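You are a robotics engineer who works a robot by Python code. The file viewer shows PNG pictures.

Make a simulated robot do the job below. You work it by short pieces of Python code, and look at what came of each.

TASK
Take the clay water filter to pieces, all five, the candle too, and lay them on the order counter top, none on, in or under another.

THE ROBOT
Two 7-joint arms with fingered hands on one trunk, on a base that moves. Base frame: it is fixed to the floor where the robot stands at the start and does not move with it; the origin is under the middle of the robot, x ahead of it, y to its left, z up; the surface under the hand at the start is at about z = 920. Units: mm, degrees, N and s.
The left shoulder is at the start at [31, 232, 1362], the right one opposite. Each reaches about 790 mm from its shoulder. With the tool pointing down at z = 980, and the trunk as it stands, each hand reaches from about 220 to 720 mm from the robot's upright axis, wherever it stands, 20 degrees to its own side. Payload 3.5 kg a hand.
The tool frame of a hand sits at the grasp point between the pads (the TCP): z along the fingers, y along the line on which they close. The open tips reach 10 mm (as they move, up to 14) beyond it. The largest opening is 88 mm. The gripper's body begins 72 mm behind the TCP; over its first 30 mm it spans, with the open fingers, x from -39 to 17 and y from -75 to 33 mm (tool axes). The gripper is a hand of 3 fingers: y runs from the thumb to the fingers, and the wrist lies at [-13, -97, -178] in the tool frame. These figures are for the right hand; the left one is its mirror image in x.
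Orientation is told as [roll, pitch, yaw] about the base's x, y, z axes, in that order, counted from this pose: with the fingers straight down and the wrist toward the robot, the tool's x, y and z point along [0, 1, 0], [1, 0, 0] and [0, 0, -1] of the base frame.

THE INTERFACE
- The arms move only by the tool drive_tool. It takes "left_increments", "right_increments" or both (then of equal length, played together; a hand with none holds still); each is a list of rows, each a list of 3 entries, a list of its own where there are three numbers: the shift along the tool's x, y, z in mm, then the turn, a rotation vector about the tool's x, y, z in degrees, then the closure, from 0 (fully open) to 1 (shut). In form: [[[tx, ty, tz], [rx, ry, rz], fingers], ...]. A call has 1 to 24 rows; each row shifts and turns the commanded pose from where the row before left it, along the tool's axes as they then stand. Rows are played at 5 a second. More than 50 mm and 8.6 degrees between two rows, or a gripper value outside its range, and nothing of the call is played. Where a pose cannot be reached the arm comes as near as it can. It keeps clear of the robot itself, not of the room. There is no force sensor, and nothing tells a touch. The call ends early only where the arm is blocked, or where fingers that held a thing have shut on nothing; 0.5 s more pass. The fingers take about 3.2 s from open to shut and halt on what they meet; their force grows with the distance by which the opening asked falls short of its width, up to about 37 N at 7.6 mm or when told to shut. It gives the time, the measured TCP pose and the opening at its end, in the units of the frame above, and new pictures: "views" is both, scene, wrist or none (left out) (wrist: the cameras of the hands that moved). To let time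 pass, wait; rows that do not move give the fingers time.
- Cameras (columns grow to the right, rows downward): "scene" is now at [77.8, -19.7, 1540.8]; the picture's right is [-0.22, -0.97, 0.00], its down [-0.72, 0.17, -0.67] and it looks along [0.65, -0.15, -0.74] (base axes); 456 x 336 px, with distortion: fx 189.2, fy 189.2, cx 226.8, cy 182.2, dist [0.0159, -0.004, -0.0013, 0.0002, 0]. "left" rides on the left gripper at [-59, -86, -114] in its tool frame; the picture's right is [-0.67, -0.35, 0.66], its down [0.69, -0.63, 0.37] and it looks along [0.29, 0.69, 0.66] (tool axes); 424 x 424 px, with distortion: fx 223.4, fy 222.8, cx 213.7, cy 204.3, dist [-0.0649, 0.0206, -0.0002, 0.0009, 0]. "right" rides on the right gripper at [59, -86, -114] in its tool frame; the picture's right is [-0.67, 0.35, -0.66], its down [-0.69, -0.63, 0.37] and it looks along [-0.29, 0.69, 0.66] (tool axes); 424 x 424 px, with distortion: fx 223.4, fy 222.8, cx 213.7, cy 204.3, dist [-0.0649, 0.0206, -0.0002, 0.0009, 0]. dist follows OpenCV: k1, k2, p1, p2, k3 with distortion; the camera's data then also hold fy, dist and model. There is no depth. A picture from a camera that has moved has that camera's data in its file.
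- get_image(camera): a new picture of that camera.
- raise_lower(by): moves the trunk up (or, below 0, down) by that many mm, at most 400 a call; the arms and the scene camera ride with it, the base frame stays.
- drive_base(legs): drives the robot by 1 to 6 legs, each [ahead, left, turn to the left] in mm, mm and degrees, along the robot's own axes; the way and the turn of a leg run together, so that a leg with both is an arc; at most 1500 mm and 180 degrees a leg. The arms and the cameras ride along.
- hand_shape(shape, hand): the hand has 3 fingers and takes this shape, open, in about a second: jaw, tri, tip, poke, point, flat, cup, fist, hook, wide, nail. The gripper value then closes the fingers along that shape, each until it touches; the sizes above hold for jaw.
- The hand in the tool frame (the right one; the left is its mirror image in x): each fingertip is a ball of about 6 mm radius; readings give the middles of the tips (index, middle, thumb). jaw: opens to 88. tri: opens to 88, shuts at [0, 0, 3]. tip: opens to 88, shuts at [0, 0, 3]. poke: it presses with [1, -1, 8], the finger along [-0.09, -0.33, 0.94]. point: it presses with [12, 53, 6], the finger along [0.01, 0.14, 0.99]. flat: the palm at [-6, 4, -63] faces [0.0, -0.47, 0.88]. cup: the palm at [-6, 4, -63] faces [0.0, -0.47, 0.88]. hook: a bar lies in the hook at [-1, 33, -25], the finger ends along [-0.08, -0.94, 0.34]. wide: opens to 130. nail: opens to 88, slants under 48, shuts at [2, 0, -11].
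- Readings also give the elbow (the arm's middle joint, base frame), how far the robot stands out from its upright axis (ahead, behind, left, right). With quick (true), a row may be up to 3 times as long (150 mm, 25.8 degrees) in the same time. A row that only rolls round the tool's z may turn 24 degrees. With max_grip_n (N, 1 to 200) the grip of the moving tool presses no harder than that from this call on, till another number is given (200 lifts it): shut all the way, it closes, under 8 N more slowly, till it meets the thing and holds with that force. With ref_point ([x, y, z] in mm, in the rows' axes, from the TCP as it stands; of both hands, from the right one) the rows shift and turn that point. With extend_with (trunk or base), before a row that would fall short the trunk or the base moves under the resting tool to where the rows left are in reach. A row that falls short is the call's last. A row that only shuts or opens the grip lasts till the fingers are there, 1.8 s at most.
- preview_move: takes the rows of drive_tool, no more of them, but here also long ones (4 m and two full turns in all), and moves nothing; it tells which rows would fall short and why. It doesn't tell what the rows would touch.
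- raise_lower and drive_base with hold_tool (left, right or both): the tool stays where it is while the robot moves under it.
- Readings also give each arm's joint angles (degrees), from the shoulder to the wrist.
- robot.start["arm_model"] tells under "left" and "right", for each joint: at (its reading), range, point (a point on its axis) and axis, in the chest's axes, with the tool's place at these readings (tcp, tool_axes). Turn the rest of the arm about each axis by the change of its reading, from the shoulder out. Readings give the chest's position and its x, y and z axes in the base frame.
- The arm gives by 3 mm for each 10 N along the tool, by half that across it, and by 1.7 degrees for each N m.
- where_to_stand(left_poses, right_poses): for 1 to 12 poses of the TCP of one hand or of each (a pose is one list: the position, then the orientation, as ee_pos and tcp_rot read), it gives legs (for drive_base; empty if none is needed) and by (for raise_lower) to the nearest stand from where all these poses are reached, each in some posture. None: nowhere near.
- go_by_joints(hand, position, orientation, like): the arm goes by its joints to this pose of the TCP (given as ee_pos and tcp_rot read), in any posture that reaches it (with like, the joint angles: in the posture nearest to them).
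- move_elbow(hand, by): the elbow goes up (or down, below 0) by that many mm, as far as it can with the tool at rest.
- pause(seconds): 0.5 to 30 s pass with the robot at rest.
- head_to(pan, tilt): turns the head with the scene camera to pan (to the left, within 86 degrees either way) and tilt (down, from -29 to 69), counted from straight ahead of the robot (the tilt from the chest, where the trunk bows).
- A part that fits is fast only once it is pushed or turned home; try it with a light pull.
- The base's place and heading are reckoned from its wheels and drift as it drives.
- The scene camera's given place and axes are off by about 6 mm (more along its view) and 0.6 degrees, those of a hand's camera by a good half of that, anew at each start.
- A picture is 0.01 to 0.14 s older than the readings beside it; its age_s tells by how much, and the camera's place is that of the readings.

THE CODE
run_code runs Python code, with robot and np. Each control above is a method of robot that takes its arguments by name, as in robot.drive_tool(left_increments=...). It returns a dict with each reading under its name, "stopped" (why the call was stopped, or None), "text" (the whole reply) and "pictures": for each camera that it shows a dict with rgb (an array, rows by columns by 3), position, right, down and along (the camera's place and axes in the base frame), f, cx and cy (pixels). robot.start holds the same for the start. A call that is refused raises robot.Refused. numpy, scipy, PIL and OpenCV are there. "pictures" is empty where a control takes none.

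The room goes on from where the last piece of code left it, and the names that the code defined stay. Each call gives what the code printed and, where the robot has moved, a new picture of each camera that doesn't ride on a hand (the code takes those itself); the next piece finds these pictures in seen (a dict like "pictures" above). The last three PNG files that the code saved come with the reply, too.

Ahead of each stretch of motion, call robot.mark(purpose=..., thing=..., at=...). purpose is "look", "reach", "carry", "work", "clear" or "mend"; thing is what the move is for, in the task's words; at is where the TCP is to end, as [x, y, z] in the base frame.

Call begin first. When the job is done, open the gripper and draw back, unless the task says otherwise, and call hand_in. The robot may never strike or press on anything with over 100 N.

Request:
begin()

```text
The code runs in /workdir/runs/start0.
time: 0.0
left_ee_pos: [487.8, 99.3, 1474.2]
left_tcp_rot: [0.0, 0.0, 0.0]
left_finger_gap: 87.5
left_shape: jaw
left_fingertips: [[-5.0, 49.4, 2.0], [8.4, 49.9, 2.5], [0.4, -50.1, 1.6]]
left_joint angles: [112.5, 50.2, -59.5, 83.6, 126.0, -123.5, 100.2]
left_elbow: [275.0, 335.9, 1515.5]
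right_ee_pos: [449.4, -259.8, 1441.7]
right_tcp_rot: [0.1, 0.0, 0.0]
right_finger_gap: 87.6
right_shape: jaw
right_fingertips: [[4.6, 48.8, 2.3], [-8.9, 50.4, 2.7], [-0.4, -50.3, 0.9]]
right_joint angles: [96.0, 76.9, -48.2, 102.0, 129.0, -120.3, 88.7]
right_elbow: [200.5, -463.9, 1467.4]
trunk travel left (down, up): [-409.0, 46.0]
robot x, y, heading: [0.3, 0.4, -0.1]
stands out: [551.0, 230.0, 405.0, 532.0]
chest position: [-25.9, -1.5, 1334.1]
chest axes: [[1.0, 0.0, -0.0087], [0.0, 1.0, 0.0007], [0.0087, -0.0007, 1.0]]
head pan, tilt: [-13.0, 47.5]
at 0 s; pictures: scene
```

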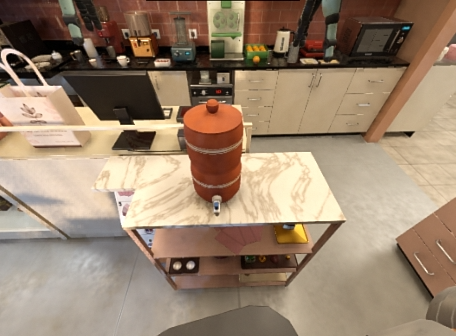

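```python
from PIL import Image
import cv2, json
s=robot.start
print(s.keys())
for k,v in s.items():
    if k not in('pictures','text'): print(k,v)
def save(p,name,scale=3,crop=None):
    im=Image.fromarray(p['rgb'])
    if crop: im=im.crop(crop)
    im=im.resize((int(im.width*scale),int(im.height*scale)),Image.LANCZOS); im.save(name)
P={}
for c in ['scene','left','right']:
    r=robot.get_image(camera=c); P[c]=r['pictures'][c]
    print({k:v for k,v in P[c].items() if k!='rgb'})
    save(P[c],c+'.png',2.5)
```

```text
dict_keys(['stopped', 'text', 'time', 'left_ee_pos', 'left_tcp_rot', 'left_finger_gap', 'left_shape', 'left_fingertips', 'left_joint angles', 'left_elbow', 'right_ee_pos', 'right_tcp_rot', 'right_finger_gap', 'right_shape', 'right_fingertips', 'right_joint angles', 'right_elbow', 'trunk travel left (down, up)', 'robot x, y, heading', 'stands out', 'chest position', 'chest axes', 'head pan, tilt', 'pictures', 'arm_model'])
stopped None
time 0.0
left_ee_pos [487.8, 99.3, 1474.2]
left_tcp_rot [0.0, 0.0, 0.0]
left_finger_gap 87.5
left_shape jaw
left_fingertips [[-5.0, 49.4, 2.0], [8.4, 49.9, 2.5], [0.4, -50.1, 1.6]]
left_joint angles [112.5, 50.2, -59.5, 83.6, 126.0, -123.5, 100.2]
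left_elbow [275.0, 335.9, 1515.5]
right_ee_pos [449.4, -259.8, 1441.7]
right_tcp_rot [0.1, 0.0, 0.0]
right_finger_gap 87.6
right_shape jaw
right_fingertips [[4.6, 48.8, 2.3], [-8.9, 50.4, 2.7], [-0.4, -50.3, 0.9]]
right_joint angles [96.0, 76.9, -48.2, 102.0, 129.0, -120.3, 88.7]
right_elbow [200.5, -463.9, 1467.4]
trunk travel left (down, up) [-409.0, 46.0]
robot x, y, heading [0.3, 0.4, -0.1]
stands out [551.0, 230.0, 405.0, 532.0]
chest position [-25.9, -1.5, 1334.1]
chest axes [[1.0, 0.0, -0.0087], [0.0, 1.0, 0.0007], [0.0087, -0.0007, 1.0]]
head pan, tilt [-13.0, 47.5]
arm_model {'left': {'at': [112.48, 50.24, -59.51, 83.62, 126.02, -123.49, 100.16], 'range': [[-66.0, 170.0], [-23.0, 147.0], [-147.0, 147.0], [2.0, 144.0], [-164.0, 164.0], [-164.0, 164.0], [-172.0, 172.0]], 'point': [[37.0, 173.9, 1.1], [55.3, 233.2, 27.4], [125.2, 271.7, 69.7], [295.2, 336.2, 180.3], [346.2, 275.5, 234.2], [409.2, 114.4, 323.0], [442.7, 114.4, 279.5]], 'axis': [[0.0007, -0.9555, -0.2949], [-0.3843, -0.2725, 0.8821], [-0.7734, -0.4267, -0.4688], [0.5869, -0.2028, -0.7838], [-0.3239, 0.8285, -0.4569], [-0.9806, 0.152, -0.124], [-0.6101, 0.001, 0.7923]], 'slides': [False, False, False, False, False, False, False], 'tcp': [507.9, 101.5, 146.3], 'tool_axes': [[-0.0006, 1.0, -0.0017], [1.0, 0.0006, 0.0104], [0.0104, -0.0017, -0.9999]]}, 'right': {'at': [95.96, 76.86, -48.18, 102.04, 128.96, -120.34, 88.67], 'range': [[-66.0, 170.0], [-23.0, 147.0], [-147.0, 147.0], [2.0, 144.0], [-164.0, 164.0], [-164.0, 164.0], [-172.0, 172.0]], 'point': [[37.0, -172.1, 1.3], [56.8, -233.0, 22.4], [102.1, -306.1, 50.1], [224.2, -460.0, 131.7], [283.2, -412.4, 190.6], [371.1, -270.2, 289.8], [404.6, -270.2, 246.2]], 'axis': [[-0.0007, -0.9551, 0.2962], [0.106, -0.2945, -0.9497], [0.5015, -0.8089, 0.3069],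 [-0.6515, -0.1197, 0.7491], [0.4521, 0.7316, 0.5102], [0.9911, -0.0207, 0.1318], [0.6101, -0.0003, -0.7924]], 'slides': [False, False, False, False, False, False, False], 'tcp': [469.8, -257.6, 113.0], 'tool_axes': [[0.0006, 1.0, 0.0001], [1.0, -0.0006, 0.0104], [0.0104, 0.0001, -1.0]]}}
{'position': array([  77.8,  -19.7, 1540.8]), 'right': array([-0.2248, -0.9744,  0.0013]), 'down': array([-0.7247,  0.1662, -0.6687]), 'along': array([ 0.6514, -0.1513, -0.7435]), 'f': 189.2, 'cx': 226.8, 'cy': 182.2, 'fy': 189.2, 'dist': array([ 0.0159, -0.004 , -0.0013,  0.0002,  0.    ]), 'model': 'radial', 'age_s': 0.021}
{'position': array([ 400.8,   40.8, 1589. ]), 'right': array([-0.3474, -0.671 , -0.655 ]), 'down': array([-0.6295,  0.6846, -0.3674]), 'along': array([ 0.695 ,  0.2846, -0.6603]), 'f': 223.4, 'cx': 213.7, 'cy': 204.3, 'fy': 222.8, 'dist': array([-0.0649,  0.0206, -0.0002,  0.0009,  0.    ]), 'model': 'radial', 'age_s': 0.045}
{'position': array([ 364.1, -199.4, 1555.6]), 'right': array([ 0.3488, -0.671 ,  0.6543]), 'down': array([-0.6303, -0.6846, -0.3661]), 'along': array([ 0.6936, -0.2847, -0.6618]), 'f': 223.4, 'cx': 213.7, 'cy': 204.3, 'fy': 222.8, 'dist': array([-0.0649,  0.0206, -0.0002,  0.0009,  0.    ]), 'model': 'radial', 'age_s': 0.034}
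at 0 s; pictures: scene.png, left.png, right.png
```

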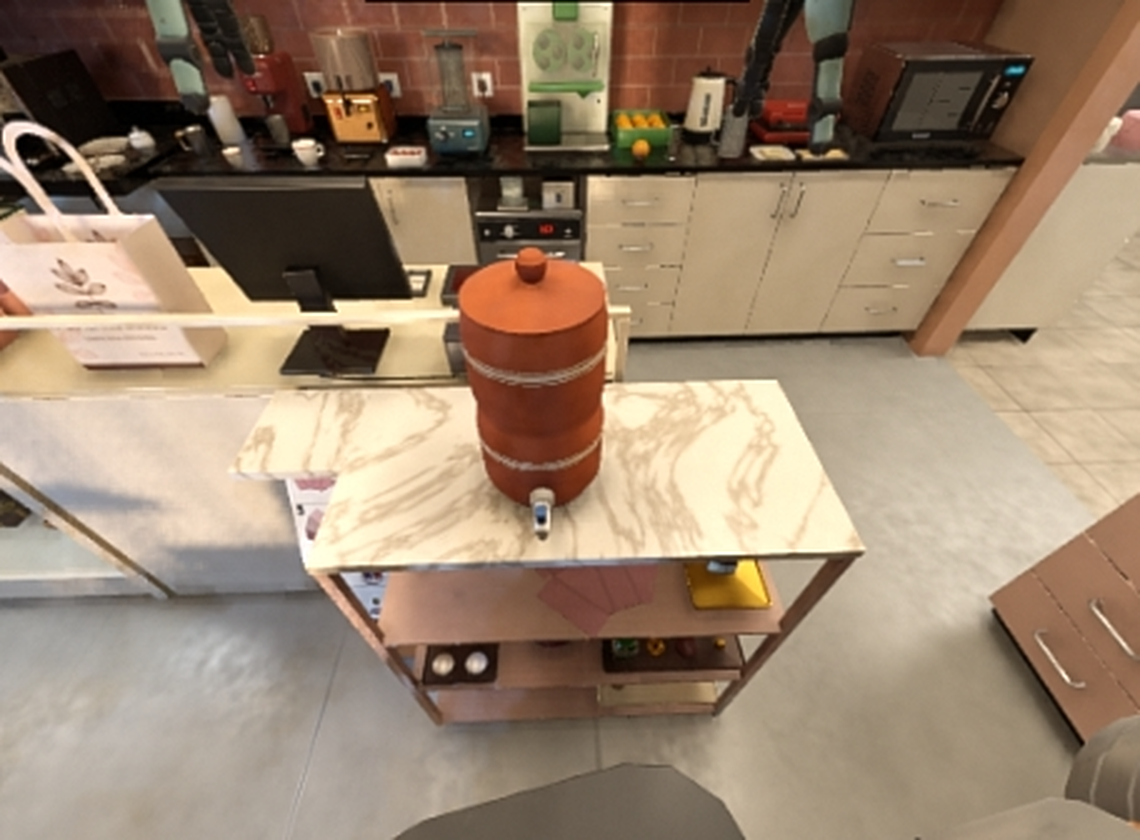

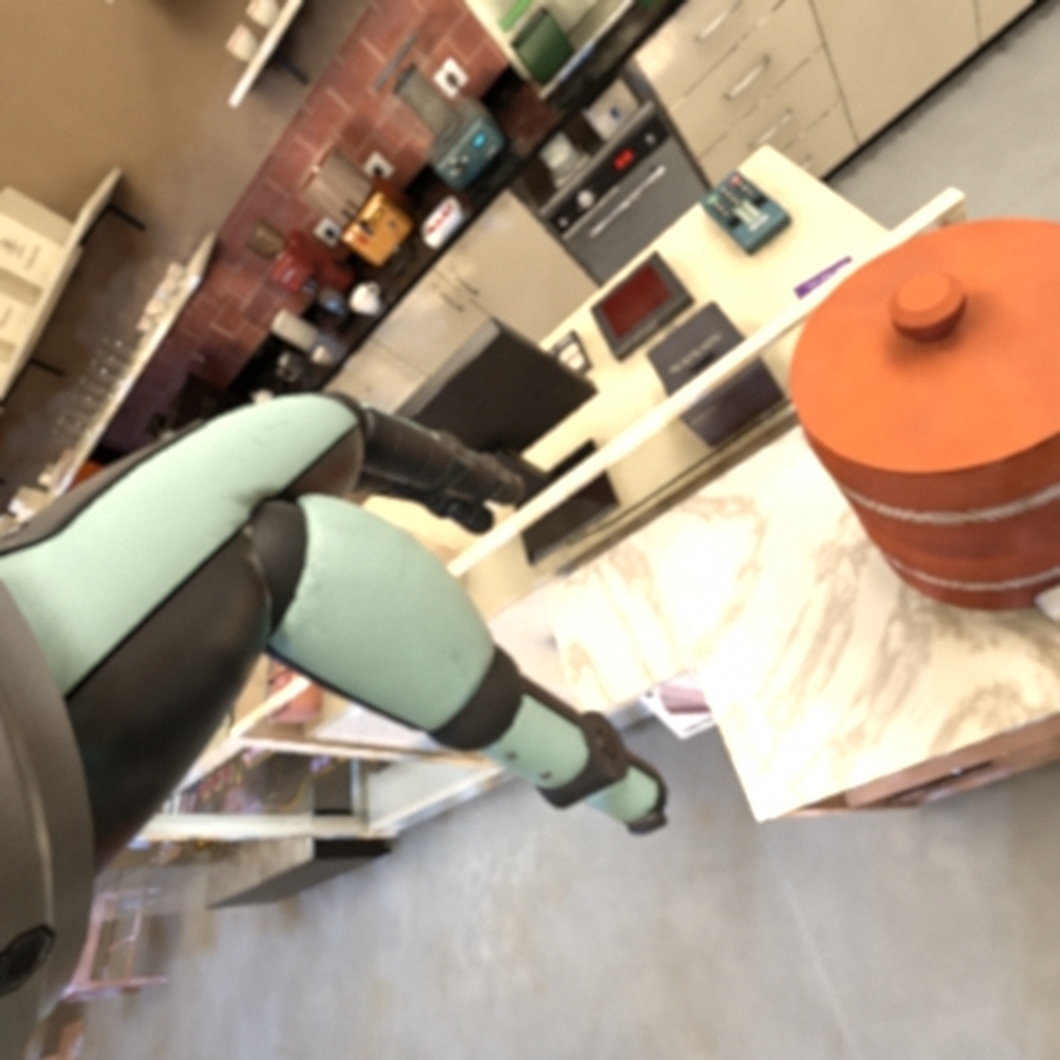

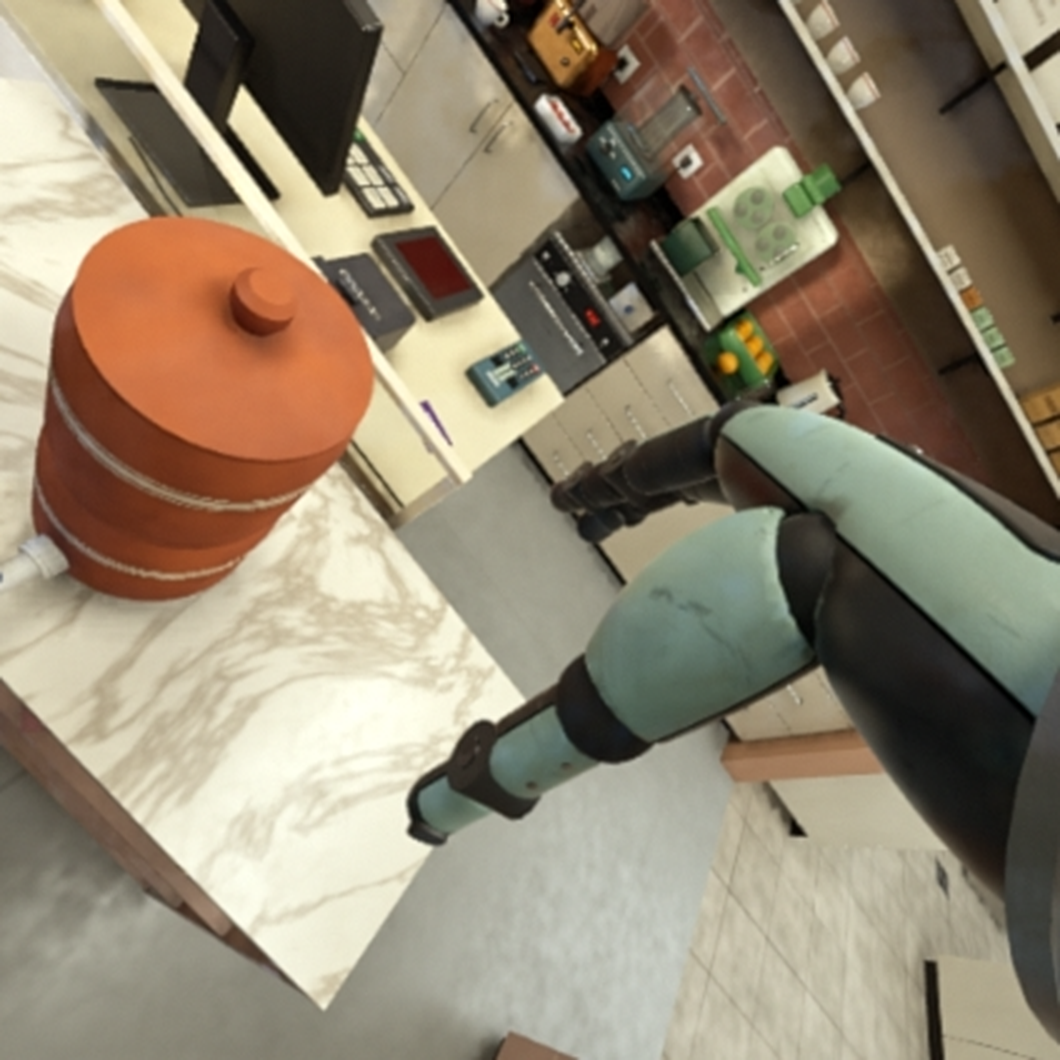

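```python
from scipy.spatial.transform import Rotation as Rot
from scipy.optimize import least_squares
def Kd(p): return np.array([[p['f'],0,p['cx']],[0,p.get('fy',p['f']),p['cy']],[0,0,1.]]),np.array(p['dist'],float)
def Rc(p): return np.array([p['right'],p['down'],p['along']],float)
def ray(p,uv):
    K,d=Kd(p); n=cv2.undistortPoints(np.array([[uv]],float),K,d)[0,0]
    v=Rc(p).T@np.array([n[0],n[1],1]); return np.array(p['position'],float),v/np.linalg.norm(v)
def proj(p,X):
    K,d=Kd(p); X=np.atleast_2d(np.array(X,float)); Y=(X-np.array(p['position']))@Rc(p).T
    return cv2.projectPoints(Y,np.zeros(3),np.zeros(3),K,d)[0][:,0]
def onz(p,uv,z):
    o,v=ray(p,uv); return o+v*(z-o[2])/v[2]
def tri(obs):
    A=np.zeros((3,3));b=np.zeros(3);rs=[ray(p,uv) for p,uv in obs]
    for o,v in rs:
        M=np.eye(3)-np.outer(v,v);A+=M;b+=M@o
    X=np.linalg.solve(A,b)
    return X,[round(float(np.linalg.norm(np.cross(X-o,v))),1) for o,v in rs]
def u(x,y,s=2.5,o=(0,0)): return ((x+.5)/s-.5+o[0],(y+.5)/s-.5+o[1])
np.set_printoptions(precision=1,suppress=True)
print('knob top',tri([(P['scene'],u(531,256)),(P['left'],u(928,296)),(P['right'],u(269,294))]))
print('corner FL',tri([(P['scene'],u(306,567)),(P['left'],u(758,821))]))
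print('corner FR',tri([(P['scene'],u(865,549)),(P['right'],u(325,1009))]))
for n,q in dict(FL=(306,567),FR=(865,549),BR=(778,380),BL=(275,391),L2=(228,470),L3=(338,474)).items(): print(n,onz(P['scene'],u(*q),920))
save(P['scene'],'a.png',8,(160,90,270,230))
save(P['left'],'b.png',6,(290,70,424,260))
save(P['right'],'c.png',6,(0,70,170,260))
```

```text
knob top (array([ 608.5, -100.3, 1291.4]), [2.3, 2.3, 1.1])
corner FL (array([520.6, 289.8, 882.9]), [0.6, 0.6])
corner FR (array([ 344.6, -539.1,  912.6]), [3.5, 3.5])
FL [495.6 273.  920. ]
FR [ 340.3 -536.8  920. ]
BR [ 730.1 -614.7  920. ]
BL [922.8 385.  920. ]
L2 [719.9 426.2 920. ]
L3 [669.2 244.  920. ]
at 0 s; pictures: a.png, b.png, c.png
```

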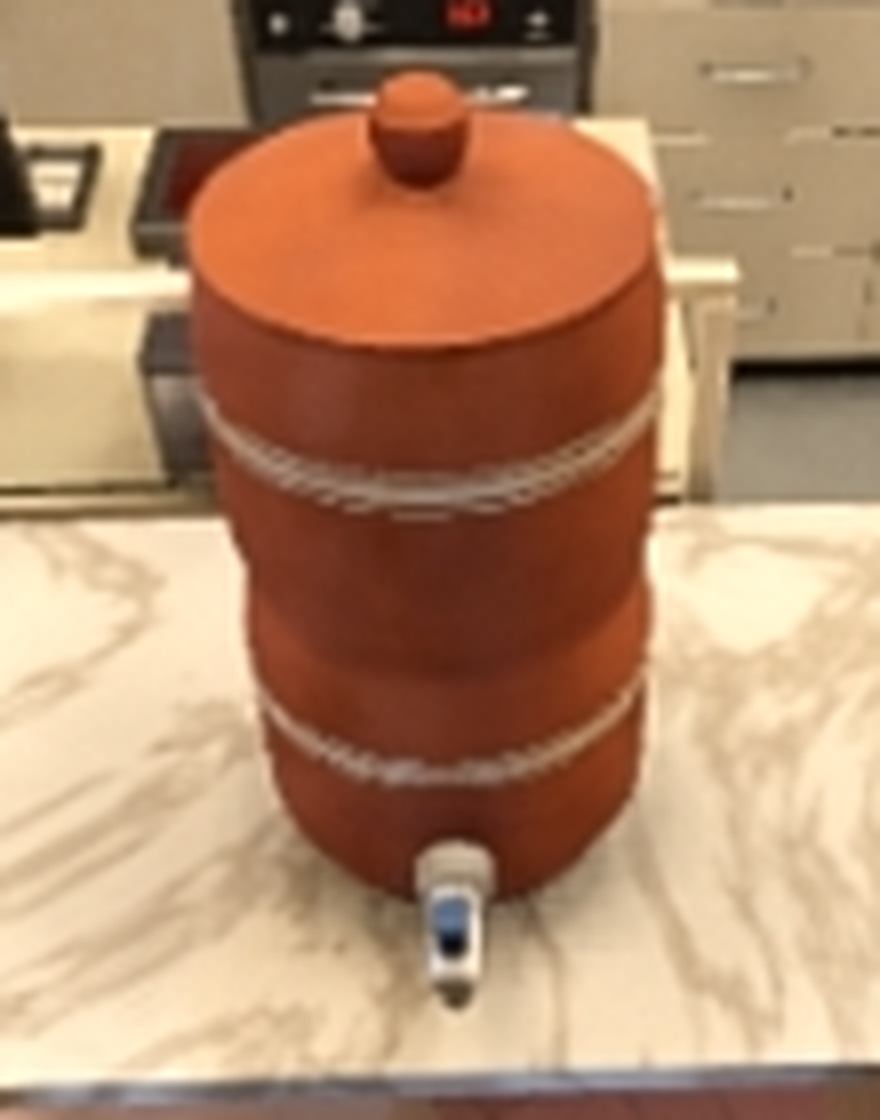

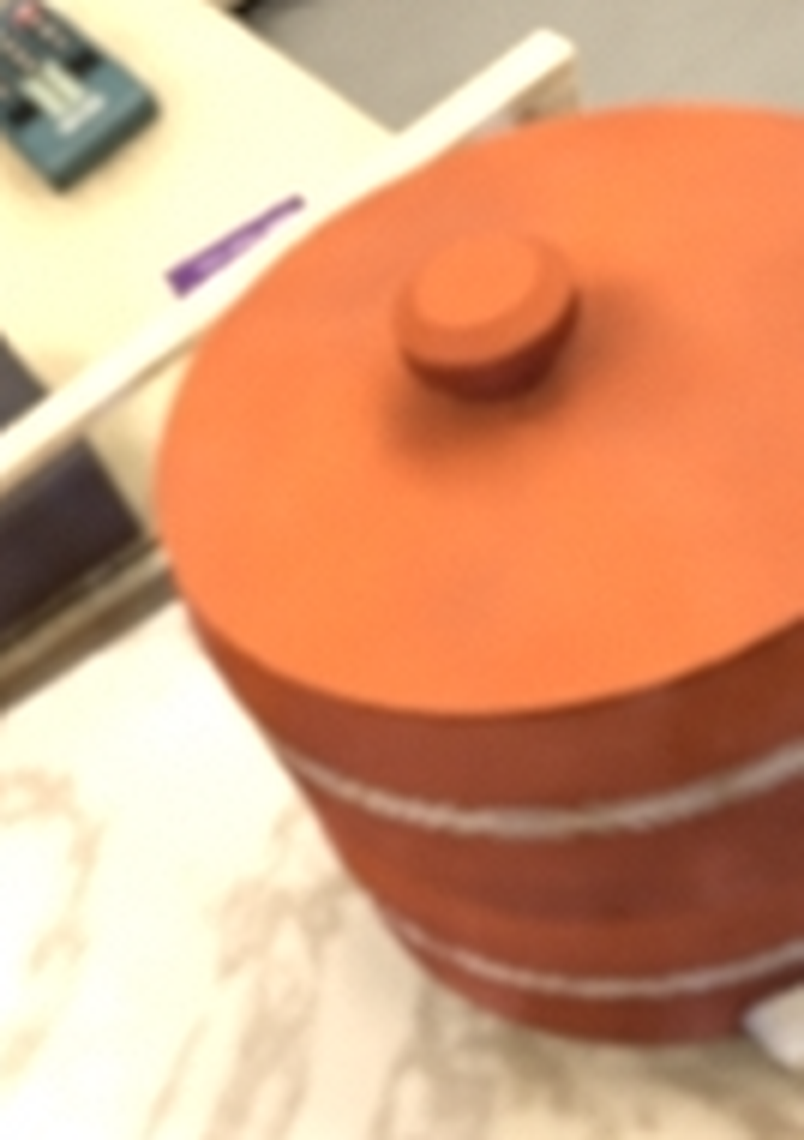

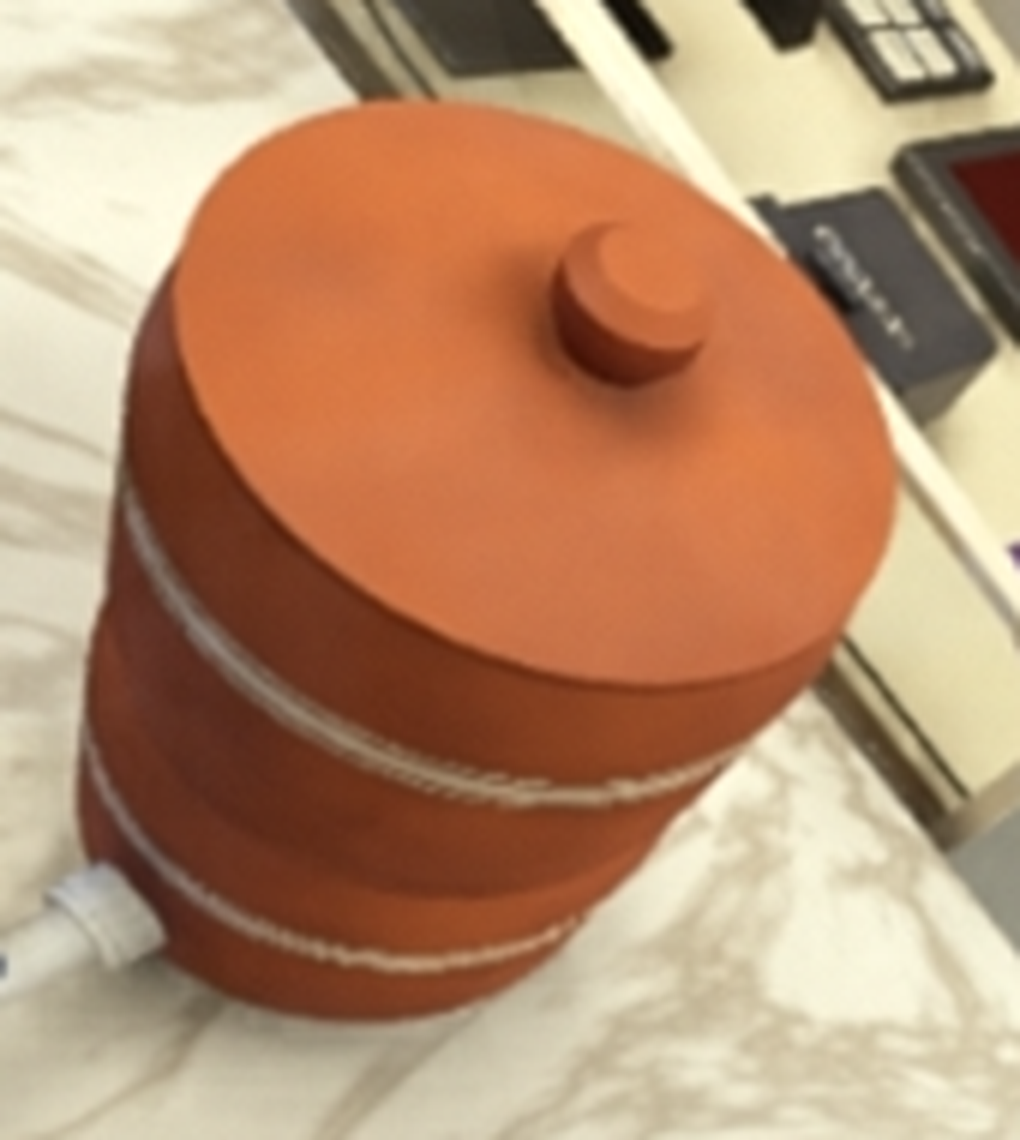

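```python
def topview(p,z,x0=250,x1=1000,y0=-700,y1=500,res=1.0):
    xs=np.arange(x1,x0,-res); ys=np.arange(y1,y0,-res)
    X,Y=np.meshgrid(xs,ys,indexing='ij')
    pts=np.stack([X.ravel(),Y.ravel(),np.full(X.size,z)],1)
    C=(pts-p['position'])@Rc(p).T
    x=C[:,0]/C[:,2];y=C[:,1]/C[:,2];r2=x*x+y*y;k1,k2,p1,p2,_=p['dist']
    f=1+k1*r2+k2*r2*r2
    uu=(x*f+2*p1*x*y+p2*(r2+2*x*x))*p['f']+p['cx'];vv=(y*f+p1*(r2+2*y*y)+2*p2*x*y)*p['fy']+p['cy']
    bad=(C[:,2]<=0)|(r2>3);uu[bad]=-9
    return cv2.remap(p['rgb'],uu.reshape(X.shape).astype('f'),vv.reshape(X.shape).astype('f'),cv2.INTER_CUBIC)
T={c:topview(P[c],920) for c in P}
for c in T: Image.fromarray(T[c]).save('t_'+c+'.png')
# lid rim
def circfit(obs,x0):
    def res(x):
        r=[]
        for p,pts in obs:
            for q in pts:
                X=onz(p,q,x[2]); r.append(np.hypot(X[0]-x[0],X[1]-x[1])-x[3])
        return r
    o=least_squares(res,x0); return o.x,np.std(o.fun)
ua=lambda x,y:u(x,y,8,(160,90)); ub=lambda x,y:u(x,y,6,(290,70)); uc=lambda x,y:u(x,y,6,(0,70))
print('lid',circfit([(P['scene'],[ua(*q) for q in [(188,230),(240,304),(330,338),(420,346),(540,328),(620,285),(658,220)]]),
 (P['left'],[ub(*q) for q in [(158,500),(190,610),(300,685),(460,712),(620,694),(790,615),(220,320)]]),
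 (P['right'],[uc(*q) for q in [(175,300),(210,420),(330,565),(480,652),(650,684),(800,650),(895,480),(230,170),(390,100)]])],[608,-100,1240,95]))
print('band up',circfit([(P['scene'],[ua(*q) for q in [(205,410),(280,468),(420,497),(560,470),(650,415)]]),
 (P['left'],[ub(*q) for q in [(290,760),(400,808),(540,823),(680,800),(790,758)]]),
 (P['right'],[uc(*q) for q in [(130,510),(200,635),(350,742),(550,795),(720,765)]])],[608,-100,1140,95]))
print('band lo',circfit([(P['scene'],[ua(*q) for q in [(265,700),(340,757),(440,775),(560,752),(640,690)]]),
 (P['left'],[ub(*q) for q in [(400,930),(500,972),(620,988),(720,976),(795,950)]]),
 (P['right'],[uc(*q) for q in [(90,760),(160,870),(280,937),(420,963),(560,933)]])],[608,-100,1000,95]))
print('joint',circfit([(P['scene'],[ua(*q) for q in [(270,615),(340,665),(440,682),(560,655),(625,600)]]),
 (P['left'],[ub(*q) for q in [(400,872),(500,910),(620,920),(720,905)]]),
 (P['right'],[uc(*q) for q in [(130,710),(210,815),(330,878),(450,898),(580,878)]])],[608,-100,1070,95]))
print('knob',tri([(P['scene'],ua(420,90)),(P['left'],ub(477,280)),(P['right'],uc(650,270))]))
```

```text
lid (array([ 612.9,  -98.5, 1244.2,   88.4]), np.float64(1.8554991835214116))
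band up (array([ 614.5,  -99.6, 1180.5,   93.8]), np.float64(2.3245877641288804))
band lo (array([ 614.6, -100. , 1022. ,   95.8]), np.float64(2.7926130712451296))
joint (array([ 610.1, -100. , 1077.2,   86.1]), np.float64(2.3499040161630322))
knob (array([ 609.4,  -99.6, 1295.3]), [2.5, 2.4, 1.7])
at 0 s; pictures: t_scene.png, t_left.png, t_right.png
```

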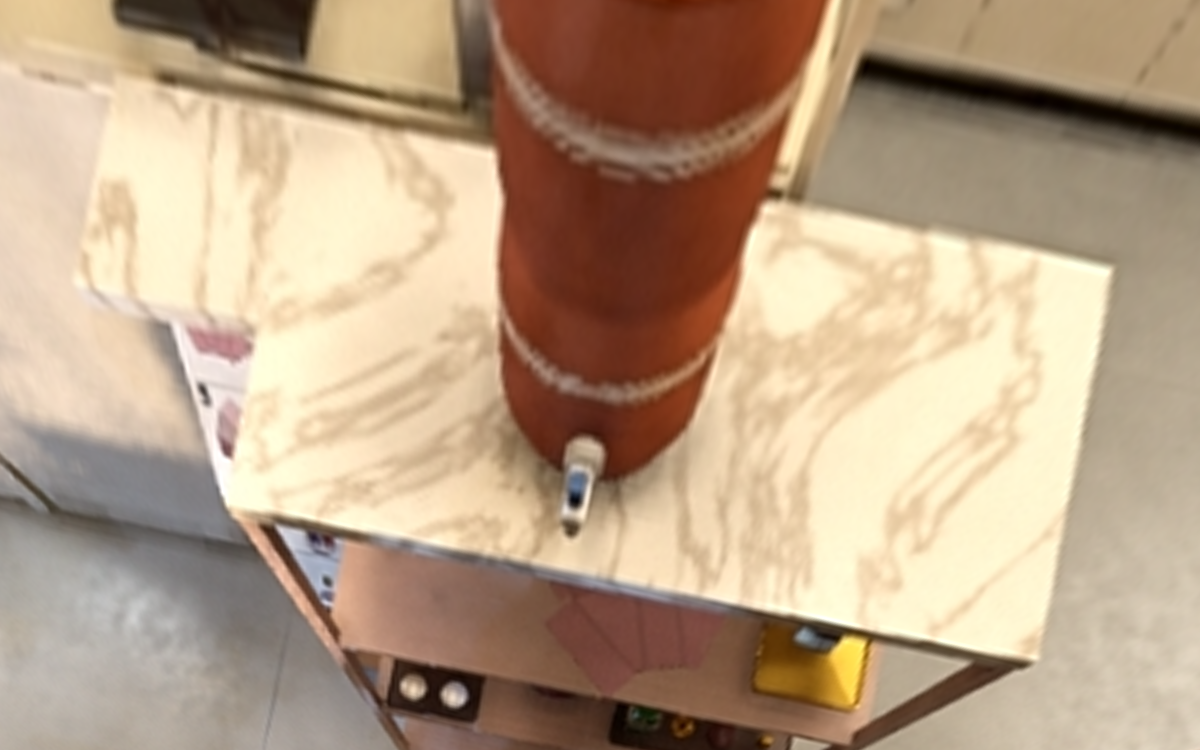

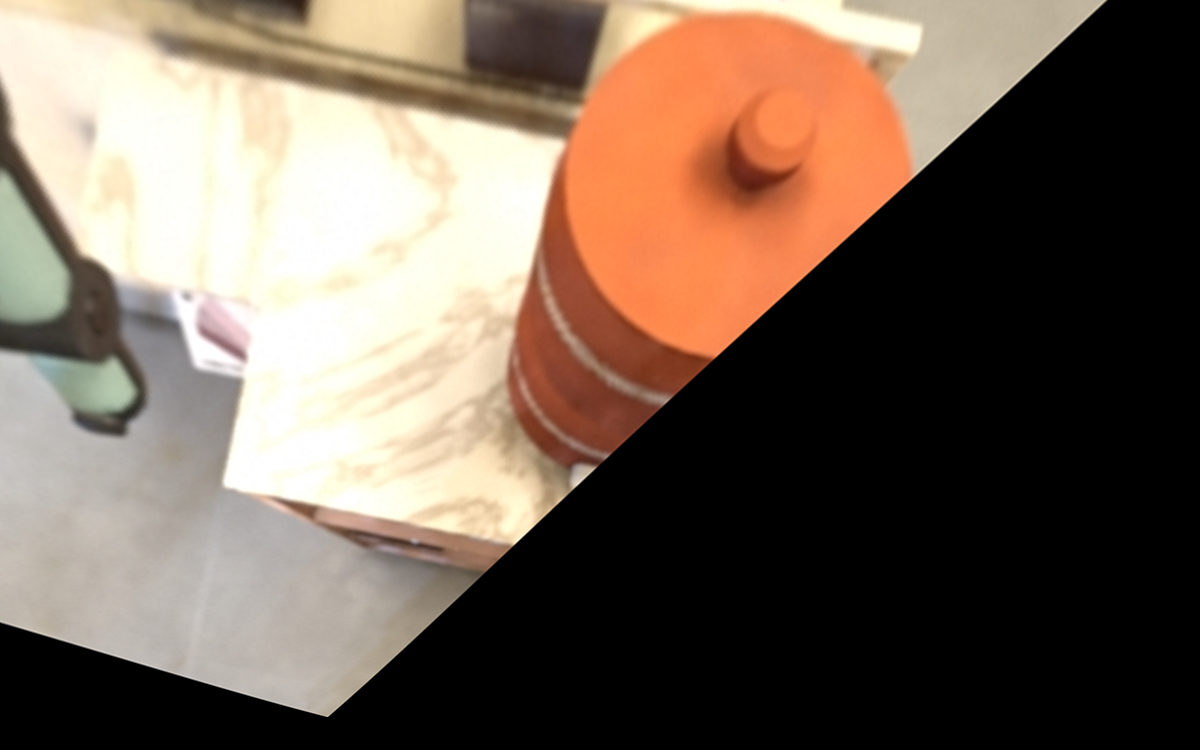

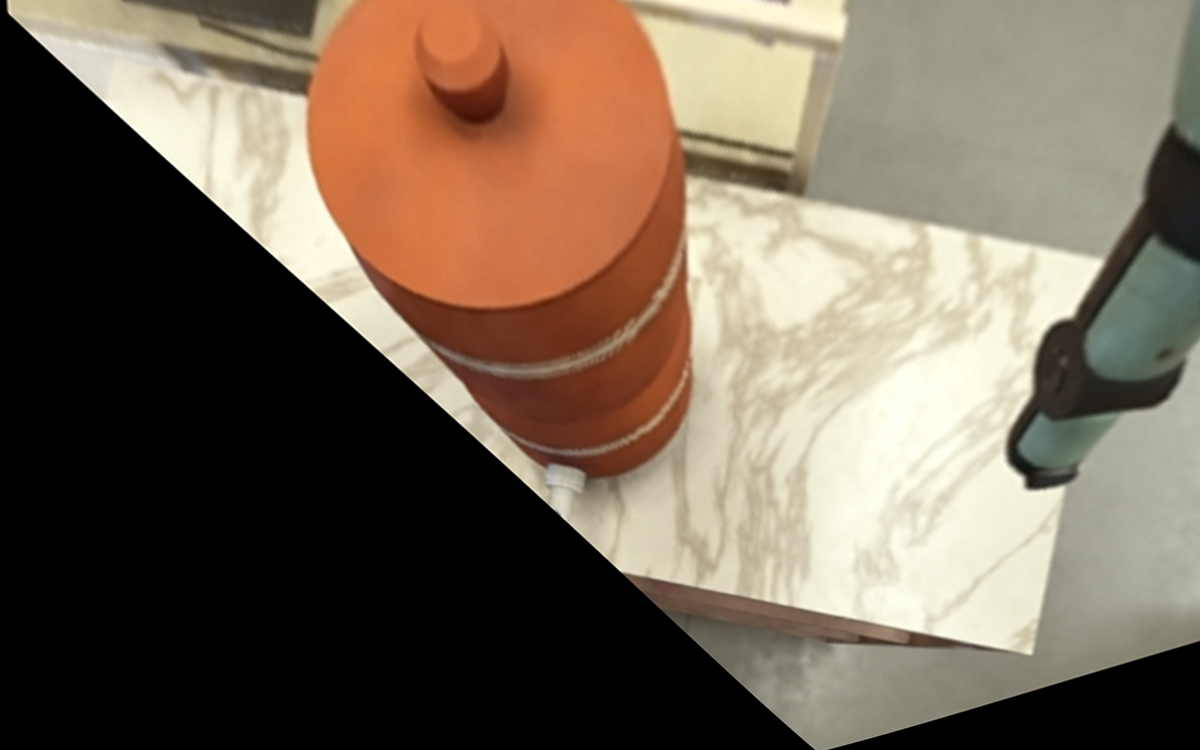

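```python
def avgpic(c,n=4):
    ps=[robot.get_image(camera=c)['pictures'][c] for _ in range(n)]
    p=dict(ps[-1]); p['rgb']=np.mean([q['rgb'].astype(float) for q in ps],0).round().astype(np.uint8); p['cam']=c
    return p
P={c:avgpic(c) for c in ['scene','left','right']}
def planeview(p,O,A,B,w,h):
    I,J=np.meshgrid(np.arange(w),np.arange(h))
    pts=np.array(O)+I.reshape(-1,1)*np.array(A)+J.reshape(-1,1)*np.array(B)
    C=(pts-p['position'])@Rc(p).T
    x=C[:,0]/C[:,2];y=C[:,1]/C[:,2];r2=x*x+y*y;k1,k2,p1,p2,_=p['dist']
    f=1+k1*r2+k2*r2*r2
    uu=(x*f+2*p1*x*y+p2*(r2+2*x*x))*p['f']+p['cx'];vv=(y*f+p1*(r2+2*y*y)+2*p2*x*y)*p['fy']+p['cy']
    bad=(C[:,2]<=0)|(r2>3);uu[bad]=-9
    return cv2.remap(p['rgb'],uu.reshape(I.shape).astype('f'),vv.reshape(I.shape).astype('f'),cv2.INTER_CUBIC)
def hp(im,s=12):
    g=cv2.cvtColor(im,cv2.COLOR_RGB2GRAY).astype('f'); g=cv2.GaussianBlur(g,(0,0),1.0); return g-cv2.GaussianBlur(g,(0,0),s)
def match(p,q,O,A,B,w,h,half=18,srch=18,step=18,thr=0.85):
    a=planeview(p,O,A,B,w,h);b=planeview(q,O,A,B,w,h);ga,gb=hp(a),hp(b);out=[]
    O,A,B=map(np.array,(O,A,B));m=half+srch
    for j in range(m,h-m,step):
        for i in range(m,w-m,step):
            if a[j-half:j+half+1,i-half:i+half+1].sum(2).min()==0 or b[j-m:j+m+1,i-m:i+m+1].sum(2).min()==0: continue
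            t=ga[j-half:j+half+1,i-half:i+half+1]
            gy,gx=np.gradient(t);ev=np.linalg.eigvalsh([[(gx*gx).mean(),(gx*gy).mean()],[(gx*gy).mean(),(gy*gy).mean()]])
            if ev[0]<0.25*ev[1] or ev[0]<0.3: continue
            r=cv2.matchTemplate(gb[j-m:j+m+1,i-m:i+m+1],t,cv2.TM_CCOEFF_NORMED)
            y,x=np.unravel_index(r.argmax(),r.shape)
            if r.max()<thr or min(x,y)==0 or max(x,y)==2*srch: continue
            dx=.5*(r[y,x-1]-r[y,x+1])/(r[y,x-1]-2*r[y,x]+r[y,x+1]);dy=.5*(r[y-1,x]-r[y+1,x])/(r[y-1,x]-2*r[y,x]+r[y+1,x])
            out.append((proj(p,O+i*A+j*B)[0],proj(q,O+(i+x+dx-srch)*A+(j+y+dy-srch)*B)[0],O+i*A+j*B,r.max()))
    return out
Dv=np.array([0.982,-0.19,0]);Dv/=np.linalg.norm(Dv);Av=np.array([-Dv[1],Dv[0],0]);C0=np.array([612,-100,0.])
def ad(X): X=np.array(X)-C0; return X@Av,X@Dv
M=[]
for c1,c2 in [('scene','left'),('scene','right'),('left','right')]:
    m=match(P[c1],P[c2],[1000,500,920],[0,-2,0],[-2,0,0],600,375,thr=0.8)
    m=[k for k in m if -450<ad(k[2])[0]<500 and -150<ad(k[2])[1]<185 and (ad(k[2])[0]<310 or ad(k[2])[1]>40)]
    M+= [(c1,c2,k[0],k[1],True) for k in m]
    f=match(P[c1],P[c2],C0+Dv*1750+Av*1500+[0,0,1600],-Av*6,[0,0,-6],500,260,half=12,srch=20,step=12,thr=0.88)
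    M+= [(c1,c2,k[0],k[1],False) for k in f]
    print(c1,c2,len(m),len(f))
save(P['scene'],'a.png',14,(190,180,245,230))
save(P['scene'],'b.png',4,(40,0,360,80))
save(P['right'],'c.png',16,(0,200,50,250))
```

```text
scene left 14 85
scene right 25 48
left right 0 51
at 0 s; pictures: a.png, b.png, c.png
```

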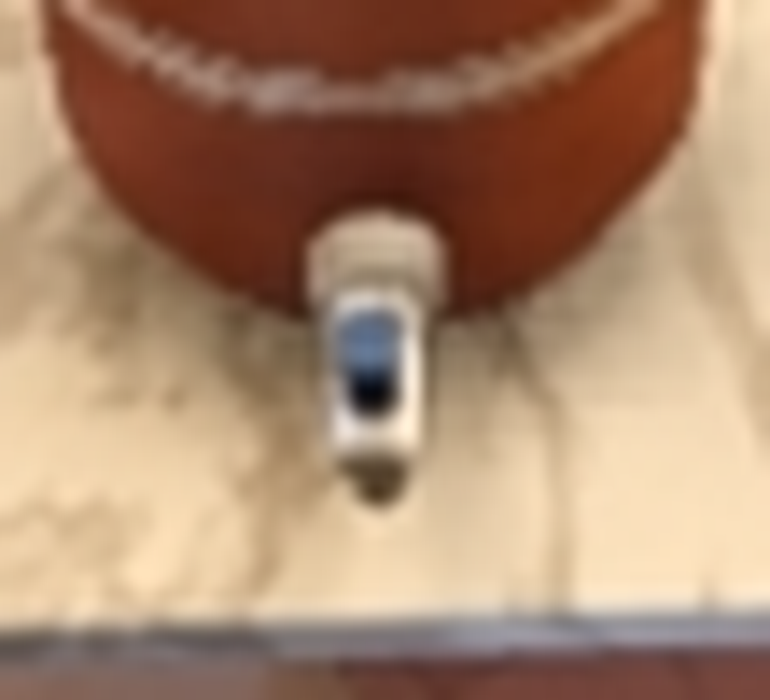

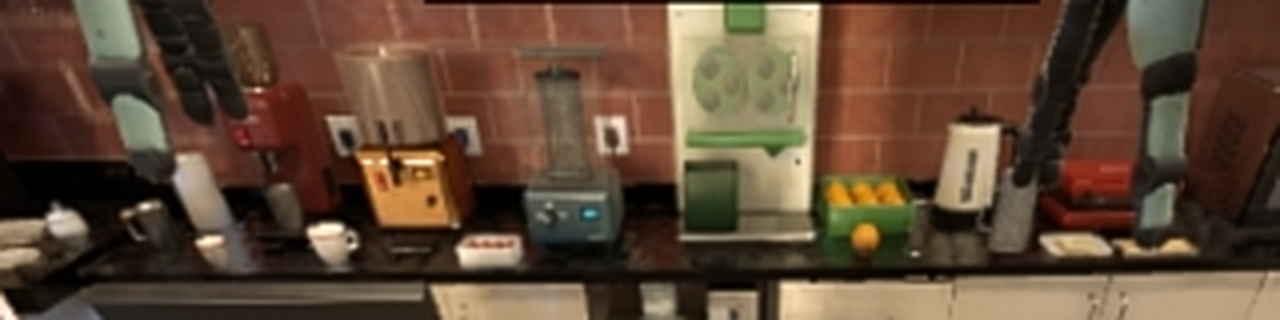

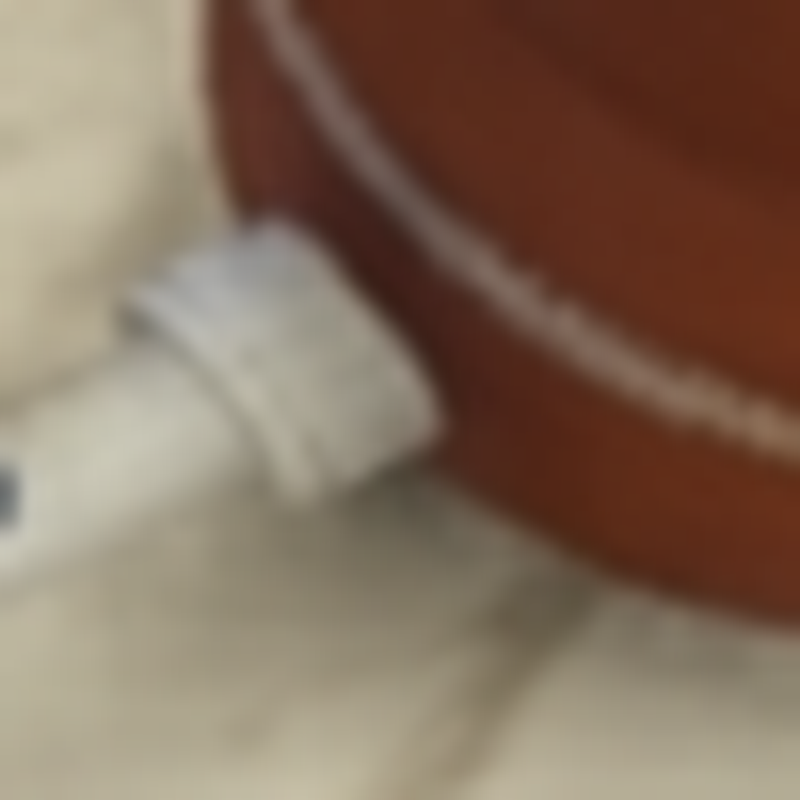

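```python
R0=np.array([[0,1,0],[1,0,0],[0,0,-1.]]).T
def rpy2R(r): return Rot.from_euler('xyz',r,degrees=True).as_matrix()@R0
def R2rpy(R): return Rot.from_matrix(R@R0.T).as_euler('xyz',degrees=True)
CAL={c:np.zeros(6) for c in ['scene','left','right']}
def cor(p,x=None):
    if x is None: x=CAL[p['cam']]
    q=dict(p);R=Rc(p);U,_,V=np.linalg.svd(R);R=U@V
    q['position']=np.array(p['position'])+R.T@x[:3]
    R2=Rot.from_rotvec(np.radians(x[3:])).as_matrix()@R
    q['right'],q['down'],q['along']=R2; return q
S=robot.start
def tipsW(S,h): return np.array(S[h+'_ee_pos'])+np.array(S[h+'_fingertips'])@rpy2R(S[h+'_tcp_rot']).T
for h in ['left','right']:
    print(h,(proj(P['scene'],tipsW(S,h))-[40,0]+.5)*4, (proj(P[h],tipsW(S,h))+.5)*2.5)
MM=[(P[a],P[b],ua_,ub_,pl) for a,b,ua_,ub_,pl in M]
MM+=[(P['scene'],P['left'],ua(420,90),ub(477,280),False),(P['scene'],P['right'],ua(420,90),uc(650,270),False),(P['left'],P['right'],ub(477,280),uc(650,270),False)]
def ba(MM,zprior=(920,5),known=[]):
    cams=['scene','left','right']
    def res(x):
        cache={}
        def g(p):
            if id(p) not in cache: i=cams.index(p['cam']); cache[id(p)]=cor(p,x[6*i:6*i+6])
            return cache[id(p)]
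        r=[]
        for p,q,a,b,pl in MM:
            p,q=g(p),g(q)
            if pl: r+=list((proj(q,onz(p,a,x[18]))[0]-b)/0.5)
            else:
                o1,v1=ray(p,a);o2,v2=ray(q,b);n=np.cross(o2-o1,v1);n/=np.linalg.norm(n);r.append(n@v2*220/0.5)
        for p,a,X,sg in known: r+=list((proj(g(p),X)[0]-a)/sg)
        r=np.array(r); r=np.sign(r)*np.sqrt(2*np.log1p(r*r/2))
        pr=list(x[:6]/[4,4,7,.5,.5,.5])+list(x[6:12]/[2.2,2.2,3.5,.3,.3,.3])+list(x[12:18]/[2.2,2.2,3.5,.3,.3,.3])+[(x[18]-zprior[0])/zprior[1]]
        return np.r_[r,pr]
    o=least_squares(res,np.r_[np.concatenate([CAL[c] for c in cams]),920])
    return o
o=ba(MM);print(np.round(o.x,2).tolist(),np.std(o.fun))
for i,c in enumerate(['scene','left','right']): CAL[c]=o.x[6*i:6*i+6]
Q={c:cor(P[c]) for c in P}
print('knob',tri([(Q['scene'],ua(420,90)),(Q['left'],ub(477,280)),(Q['right'],uc(650,270))]))
def c3(a,b,c,z): return circfit([(Q['scene'],[ua(*q) for q in a]),(Q['left'],[ub(*q) for q in b]),(Q['right'],[uc(*q) for q in c])],[610,-100,z,90])
print('lid',c3([(188,230),(240,304),(330,338),(420,346),(540,328),(620,285),(658,220)],[(158,500),(190,610),(300,685),(460,712),(620,694),(790,615),(220,320)],[(175,300),(210,420),(330,565),(480,652),(650,684),(800,650),(895,480),(230,170),(390,100)],1240))
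print('band lo',c3([(265,700),(340,757),(440,775),(560,752),(640,690)],[(400,930),(500,972),(620,988),(720,976),(795,950)],[(90,760),(160,870),(280,937),(420,963),(560,933)],1020))
print('joint',c3([(270,615),(340,665),(440,682),(560,655),(625,600)],[(400,872),(500,910),(620,920),(720,905)],[(130,710),(210,815),(330,878),(450,898),(580,878)],1070))
print('knobring',c3([(369,112),(420,132),(471,112)],[(395,330),(460,367),(530,348),(578,295)],[(556,280),(600,325),(660,348),(708,335),(600,222)],1285))
for h in ['left','right']:
    print(h,(proj(Q['scene'],tipsW(S,h))-[40,0]+.5)*4)
for n,q in dict(FL=(306,567),FR=(865,549),BR=(778,380),BL=(275,391),L2=(228,470),L3=(338,474)).items(): print(n,onz(Q['scene'],u(*q),o.x[18]))
```

```text
left [[255.1 111.8]
 [222.5 114.1]
 [182.3 168.3]] [[515.3 493.2]
 [490.  519.9]
 [645.7 786.8]]
right [[1017.2  181.7]
 [1040.1  180.2]
 [1136.5  237.9]] [[560.1 500.6]
 [586.7 525.4]
 [432.6 798.3]]
[-0.9, -3.35, 7.77, -0.31, 0.04, -0.42, -1.35, 0.01, -0.07, 0.42, -0.26, 0.05, -0.57, 2.01, -0.99, -0.14, -0.26, -0.01, 919.21] 0.6348339935763491
knob (array([ 608.2,  -99.9, 1297. ]), [0.5, 0.2, 0.4])
lid (array([ 608.8,  -99.2, 1250.3,   87.5]), np.float64(0.7555129064147804))
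band lo (array([ 610.2,  -99.4, 1040.8,   97.7]), np.float64(0.7759028577156493))
joint (array([ 606.3,  -99.7, 1093.6,   88.5]), np.float64(0.566358640056559))
knobring (array([ 606.8,  -99.3, 1291.6,   18.4]), np.float64(0.5549438945980443))
left [[243.8 115.8]
 [210.6 118.5]
 [166.9 172.4]]
right [[1020.1  181.4]
 [1043.3  179.7]
 [1144.   236.5]]
FL [509.6 273.1 919.2]
FR [ 348.1 -533.8  919.2]
BR [ 737.9 -615.4  919.2]
BL [942.7 385.4 919.2]
L2 [737.3 427.1 919.2]
L3 [684.4 243.7 919.2]
at 0 s; pictures: none, as the robot has not moved
```

```python
us=lambda x,y:np.array(u(x,y,4,(40,0)))
KN=[(P['scene'],us(235,108),tipsW(S,'left')[0],1.0),(P['scene'],us(201,112),tipsW(S,'left')[1],1.0),(P['scene'],us(154,167),tipsW(S,'left')[2],1.0),(P['scene'],us(1151,236),tipsW(S,'right')[2],1.0),(P['scene'],us(1048,177),tipsW(S,'right')[1],1.0)]
o=ba(MM,known=KN);print(np.round(o.x,2).tolist(),np.std(o.fun))
for i,c in enumerate(['scene','left','right']): CAL[c]=o.x[6*i:6*i+6]
Q={c:cor(P[c]) for c in P}
print('knob',tri([(Q['scene'],ua(420,90)),(Q['left'],ub(477,280)),(Q['right'],uc(650,270))]))
print('lid',c3([(188,230),(240,304),(330,338),(420,346),(540,328),(620,285),(658,220)],[(158,500),(190,610),(300,685),(460,712),(620,694),(790,615),(220,320)],[(175,300),(210,420),(330,565),(480,652),(650,684),(800,650),(895,480),(230,170),(390,100)],1240))
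print('joint',c3([(270,615),(340,665),(440,682),(560,655),(625,600)],[(400,872),(500,910),(620,920),(720,905)],[(130,710),(210,815),(330,878),(450,898),(580,878)],1070))
print('knobring',c3([(369,112),(420,132),(471,112)],[(395,330),(460,367),(530,348),(578,295)],[(556,280),(600,325),(660,348),(708,335),(600,222)],1285))
print('knobbase',c3([(390,172),(420,187),(450,172)],[(440,393),(480,401),(520,393)],[(590,373),(625,386),(660,377)],1270))
print('potbase',c3([(300,820),(370,885),(520,893),(600,835)],[(520,1020),(620,1042),(720,1040)],[(220,990),(360,1022),(480,1000)],930))
def overlay(p,circs,name,scale,crop,pts=[]):
    im=np.array(Image.fromarray(p['rgb']).crop(crop).resize((int((crop[2]-crop[0])*scale),int((crop[3]-crop[1])*scale)),Image.LANCZOS))
    for c in circs:
        t=np.linspace(0,2*np.pi,60);X=np.stack([c[0]+c[3]*np.cos(t),c[1]+c[3]*np.sin(t),c[2]+0*t],1)
        for q in (proj(p,X)-crop[:2]+.5)*scale: cv2.circle(im,(int(q[0]),int(q[1])),1,(0,255,255),-1)
    for X in pts:
        q=(proj(p,X)[0]-crop[:2]+.5)*scale; cv2.drawMarker(im,(int(q[0]),int(q[1])),(0,200,0),cv2.MARKER_CROSS,10,1)
    Image.fromarray(im).save(name)
AM=S['arm_model']
def fk(h,q,pts=False):
    m=AM[h];R=np.eye(3);t=np.zeros(3);PP=[]
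    for i in range(7):
        p=np.array(m['point'][i]);Ri=Rot.from_rotvec(np.radians(q[i]-m['at'][i])*np.array(m['axis'][i])).as_matrix()
        PP.append(R@p+t);t=t+R@(p-Ri@p);R=R@Ri
    out=(R@np.array(m['tcp'])+t,R@np.array(m['tool_axes']).T)
    return out+(np.array(PP),) if pts else out
def rowsfor(p0,Ra,p1,Rb,g,n=1):
    rv=Rot.from_matrix(Ra.T@Rb).as_rotvec();rows=[];R=Ra
    for i in range(n):
        rows.append([list(map(float,R.T@(np.array(p1)-p0)/n)),list(map(float,np.degrees(rv)/n)),float(g)]);R=R@Rot.from_rotvec(rv/n).as_matrix()
    return rows
def prev(h,poses,S_=None):
    S_=S_ or S
    p=np.array(S_[h+'_ee_pos']);R=rpy2R(S_[h+'_tcp_rot']);rows=[]
    for pp,rr in poses:
        Rb=rpy2R(rr) if np.ndim(rr)==1 else rr; rows+=rowsfor(p,R,pp,Rb,0);p=np.array(pp,float);R=Rb
    r=robot.preview_move(**{h+'_increments':rows});print(h,r['text']);return r
r=prev('right',[([608,-100,1340],[0,0,30]),([608,-100,1283],[0,0,30]),([608,-100,1330],[0,0,30]),([590,-380,1320],[0,0,0]),([590,-380,965],[0,0,0])])
print({k:v for k,v in r.items() if k!='text'})
```

```text
[-0.85, -4.87, 12.3, -0.34, -0.0, -0.38, -0.15, -0.96, 1.92, 0.4, -0.34, 0.11, -1.05, 1.19, 1.66, -0.13, -0.28, 0.04, 921.59] 0.6358364119383804
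knob (array([ 608.7, -100.6, 1296.6]), [0.5, 0.1, 0.5])
lid (array([ 609.4,  -99.9, 1250.1,   87. ]), np.float64(0.7402674768704933))
joint (array([ 606.7, -100.5, 1094.6,   87.9]), np.float64(0.5298721657598408))
knobring (array([ 607.4, -100. , 1291.1,   18.3]), np.float64(0.5984665953028109))
knobbase (array([ 610.5,  -99.8, 1266.2,   12.3]), np.float64(0.8928215322657505))
potbase (array([ 607.2, -100.1,  946.3,   89.6]), np.float64(1.3595987619312446))
right every row is in reach
right fingertips at the last pose, as now bent (base frame): [[637.0, -374.0, 965.0], [638.0, -388.0, 964.0], [538.0, -379.0, 966.0]]
{'stopped': None, 'every row is in reach': '', 'right fingertips at the last pose, as now bent (base frame)': [[637.0, -374.0, 965.0], [638.0, -388.0, 964.0], [538.0, -379.0, 966.0]], 'pictures': {}}
at 0 s; pictures: scene
```

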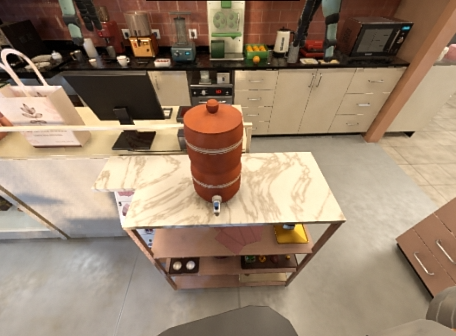

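```python
C0=np.array([608,-100,0.]);ZC=921
def W(a,d,z): return C0+a*Av+d*Dv+[0,0,z]
print(W(-260,90,975),W(245,-40,1060))
r=prev('right',[([608,-100,1340],[0,0,20]),([608,-100,1281],[0,0,20]),([608,-100,1330],[0,0,20]),(W(-260,90,1300),[0,0,-5]),(W(-260,90,965),[0,0,-5])])
r=prev('right',[([608,-100,1340],[0,0,20]),([608,-100,1281],[0,0,20]),([608,-100,1330],[0,0,20]),(W(-350,90,1300),[0,0,-15]),(W(-350,90,965),[0,0,-15])])
r=prev('left',[([600,-17,1300],[0,0,-85]),([600,-17,1220],[0,0,-85]),([600,-17,1270],[0,0,-85]),([607,231,1270],[0,0,-75]),([607,231,1050],[0,0,-75])])
r=prev('right',[([600,-183,1300],[0,0,85]),([600,-183,1220],[0,0,85]),([600,-183,1270],[0,0,85]),([620,65,1270],[0,0,95]),([620,65,1050],[0,0,95])])
```

```text
[ 647.  -372.4  975. ] [ 615.3  148.1 1060. ]
right every row is in reach
right fingertips at the last pose, as now bent (base frame): [[694.0, -371.0, 965.0], [694.0, -385.0, 964.0], [595.0, -367.0, 966.0]]
right every row is in reach
right fingertips at the last pose, as now bent (base frame): [[677.0, -468.0, 965.0], [674.0, -482.0, 964.0], [580.0, -447.0, 966.0]]
left left hand would fall short: row 1, 2, 3 (row 1: the arm is stretched; short by 12.0 mm and 4.0 degrees; another posture of the arm reaches the last pose; with extend_with the robot looks for a place from which the rows are in reach)
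left fingertips at the last pose, as now bent (base frame): [[613.0, 183.0, 1050.0], [627.0, 186.0, 1049.0], [592.0, 280.0, 1051.0]]
right right hand would fall short: row 4, 5 (row 4: the arm is stretched; short by 172.0 mm and 7.0 degrees; the last pose is in reach with the trunk moved by -250.0 mm; with extend_with the robot looks for a place from which the rows are in reach)
right fingertips at the last pose, as now bent (base frame): [[609.0, 114.0, 1049.0], [623.0, 116.0, 1048.0], [623.0, 16.0, 1050.0]]
at 0 s; pictures: scene
```

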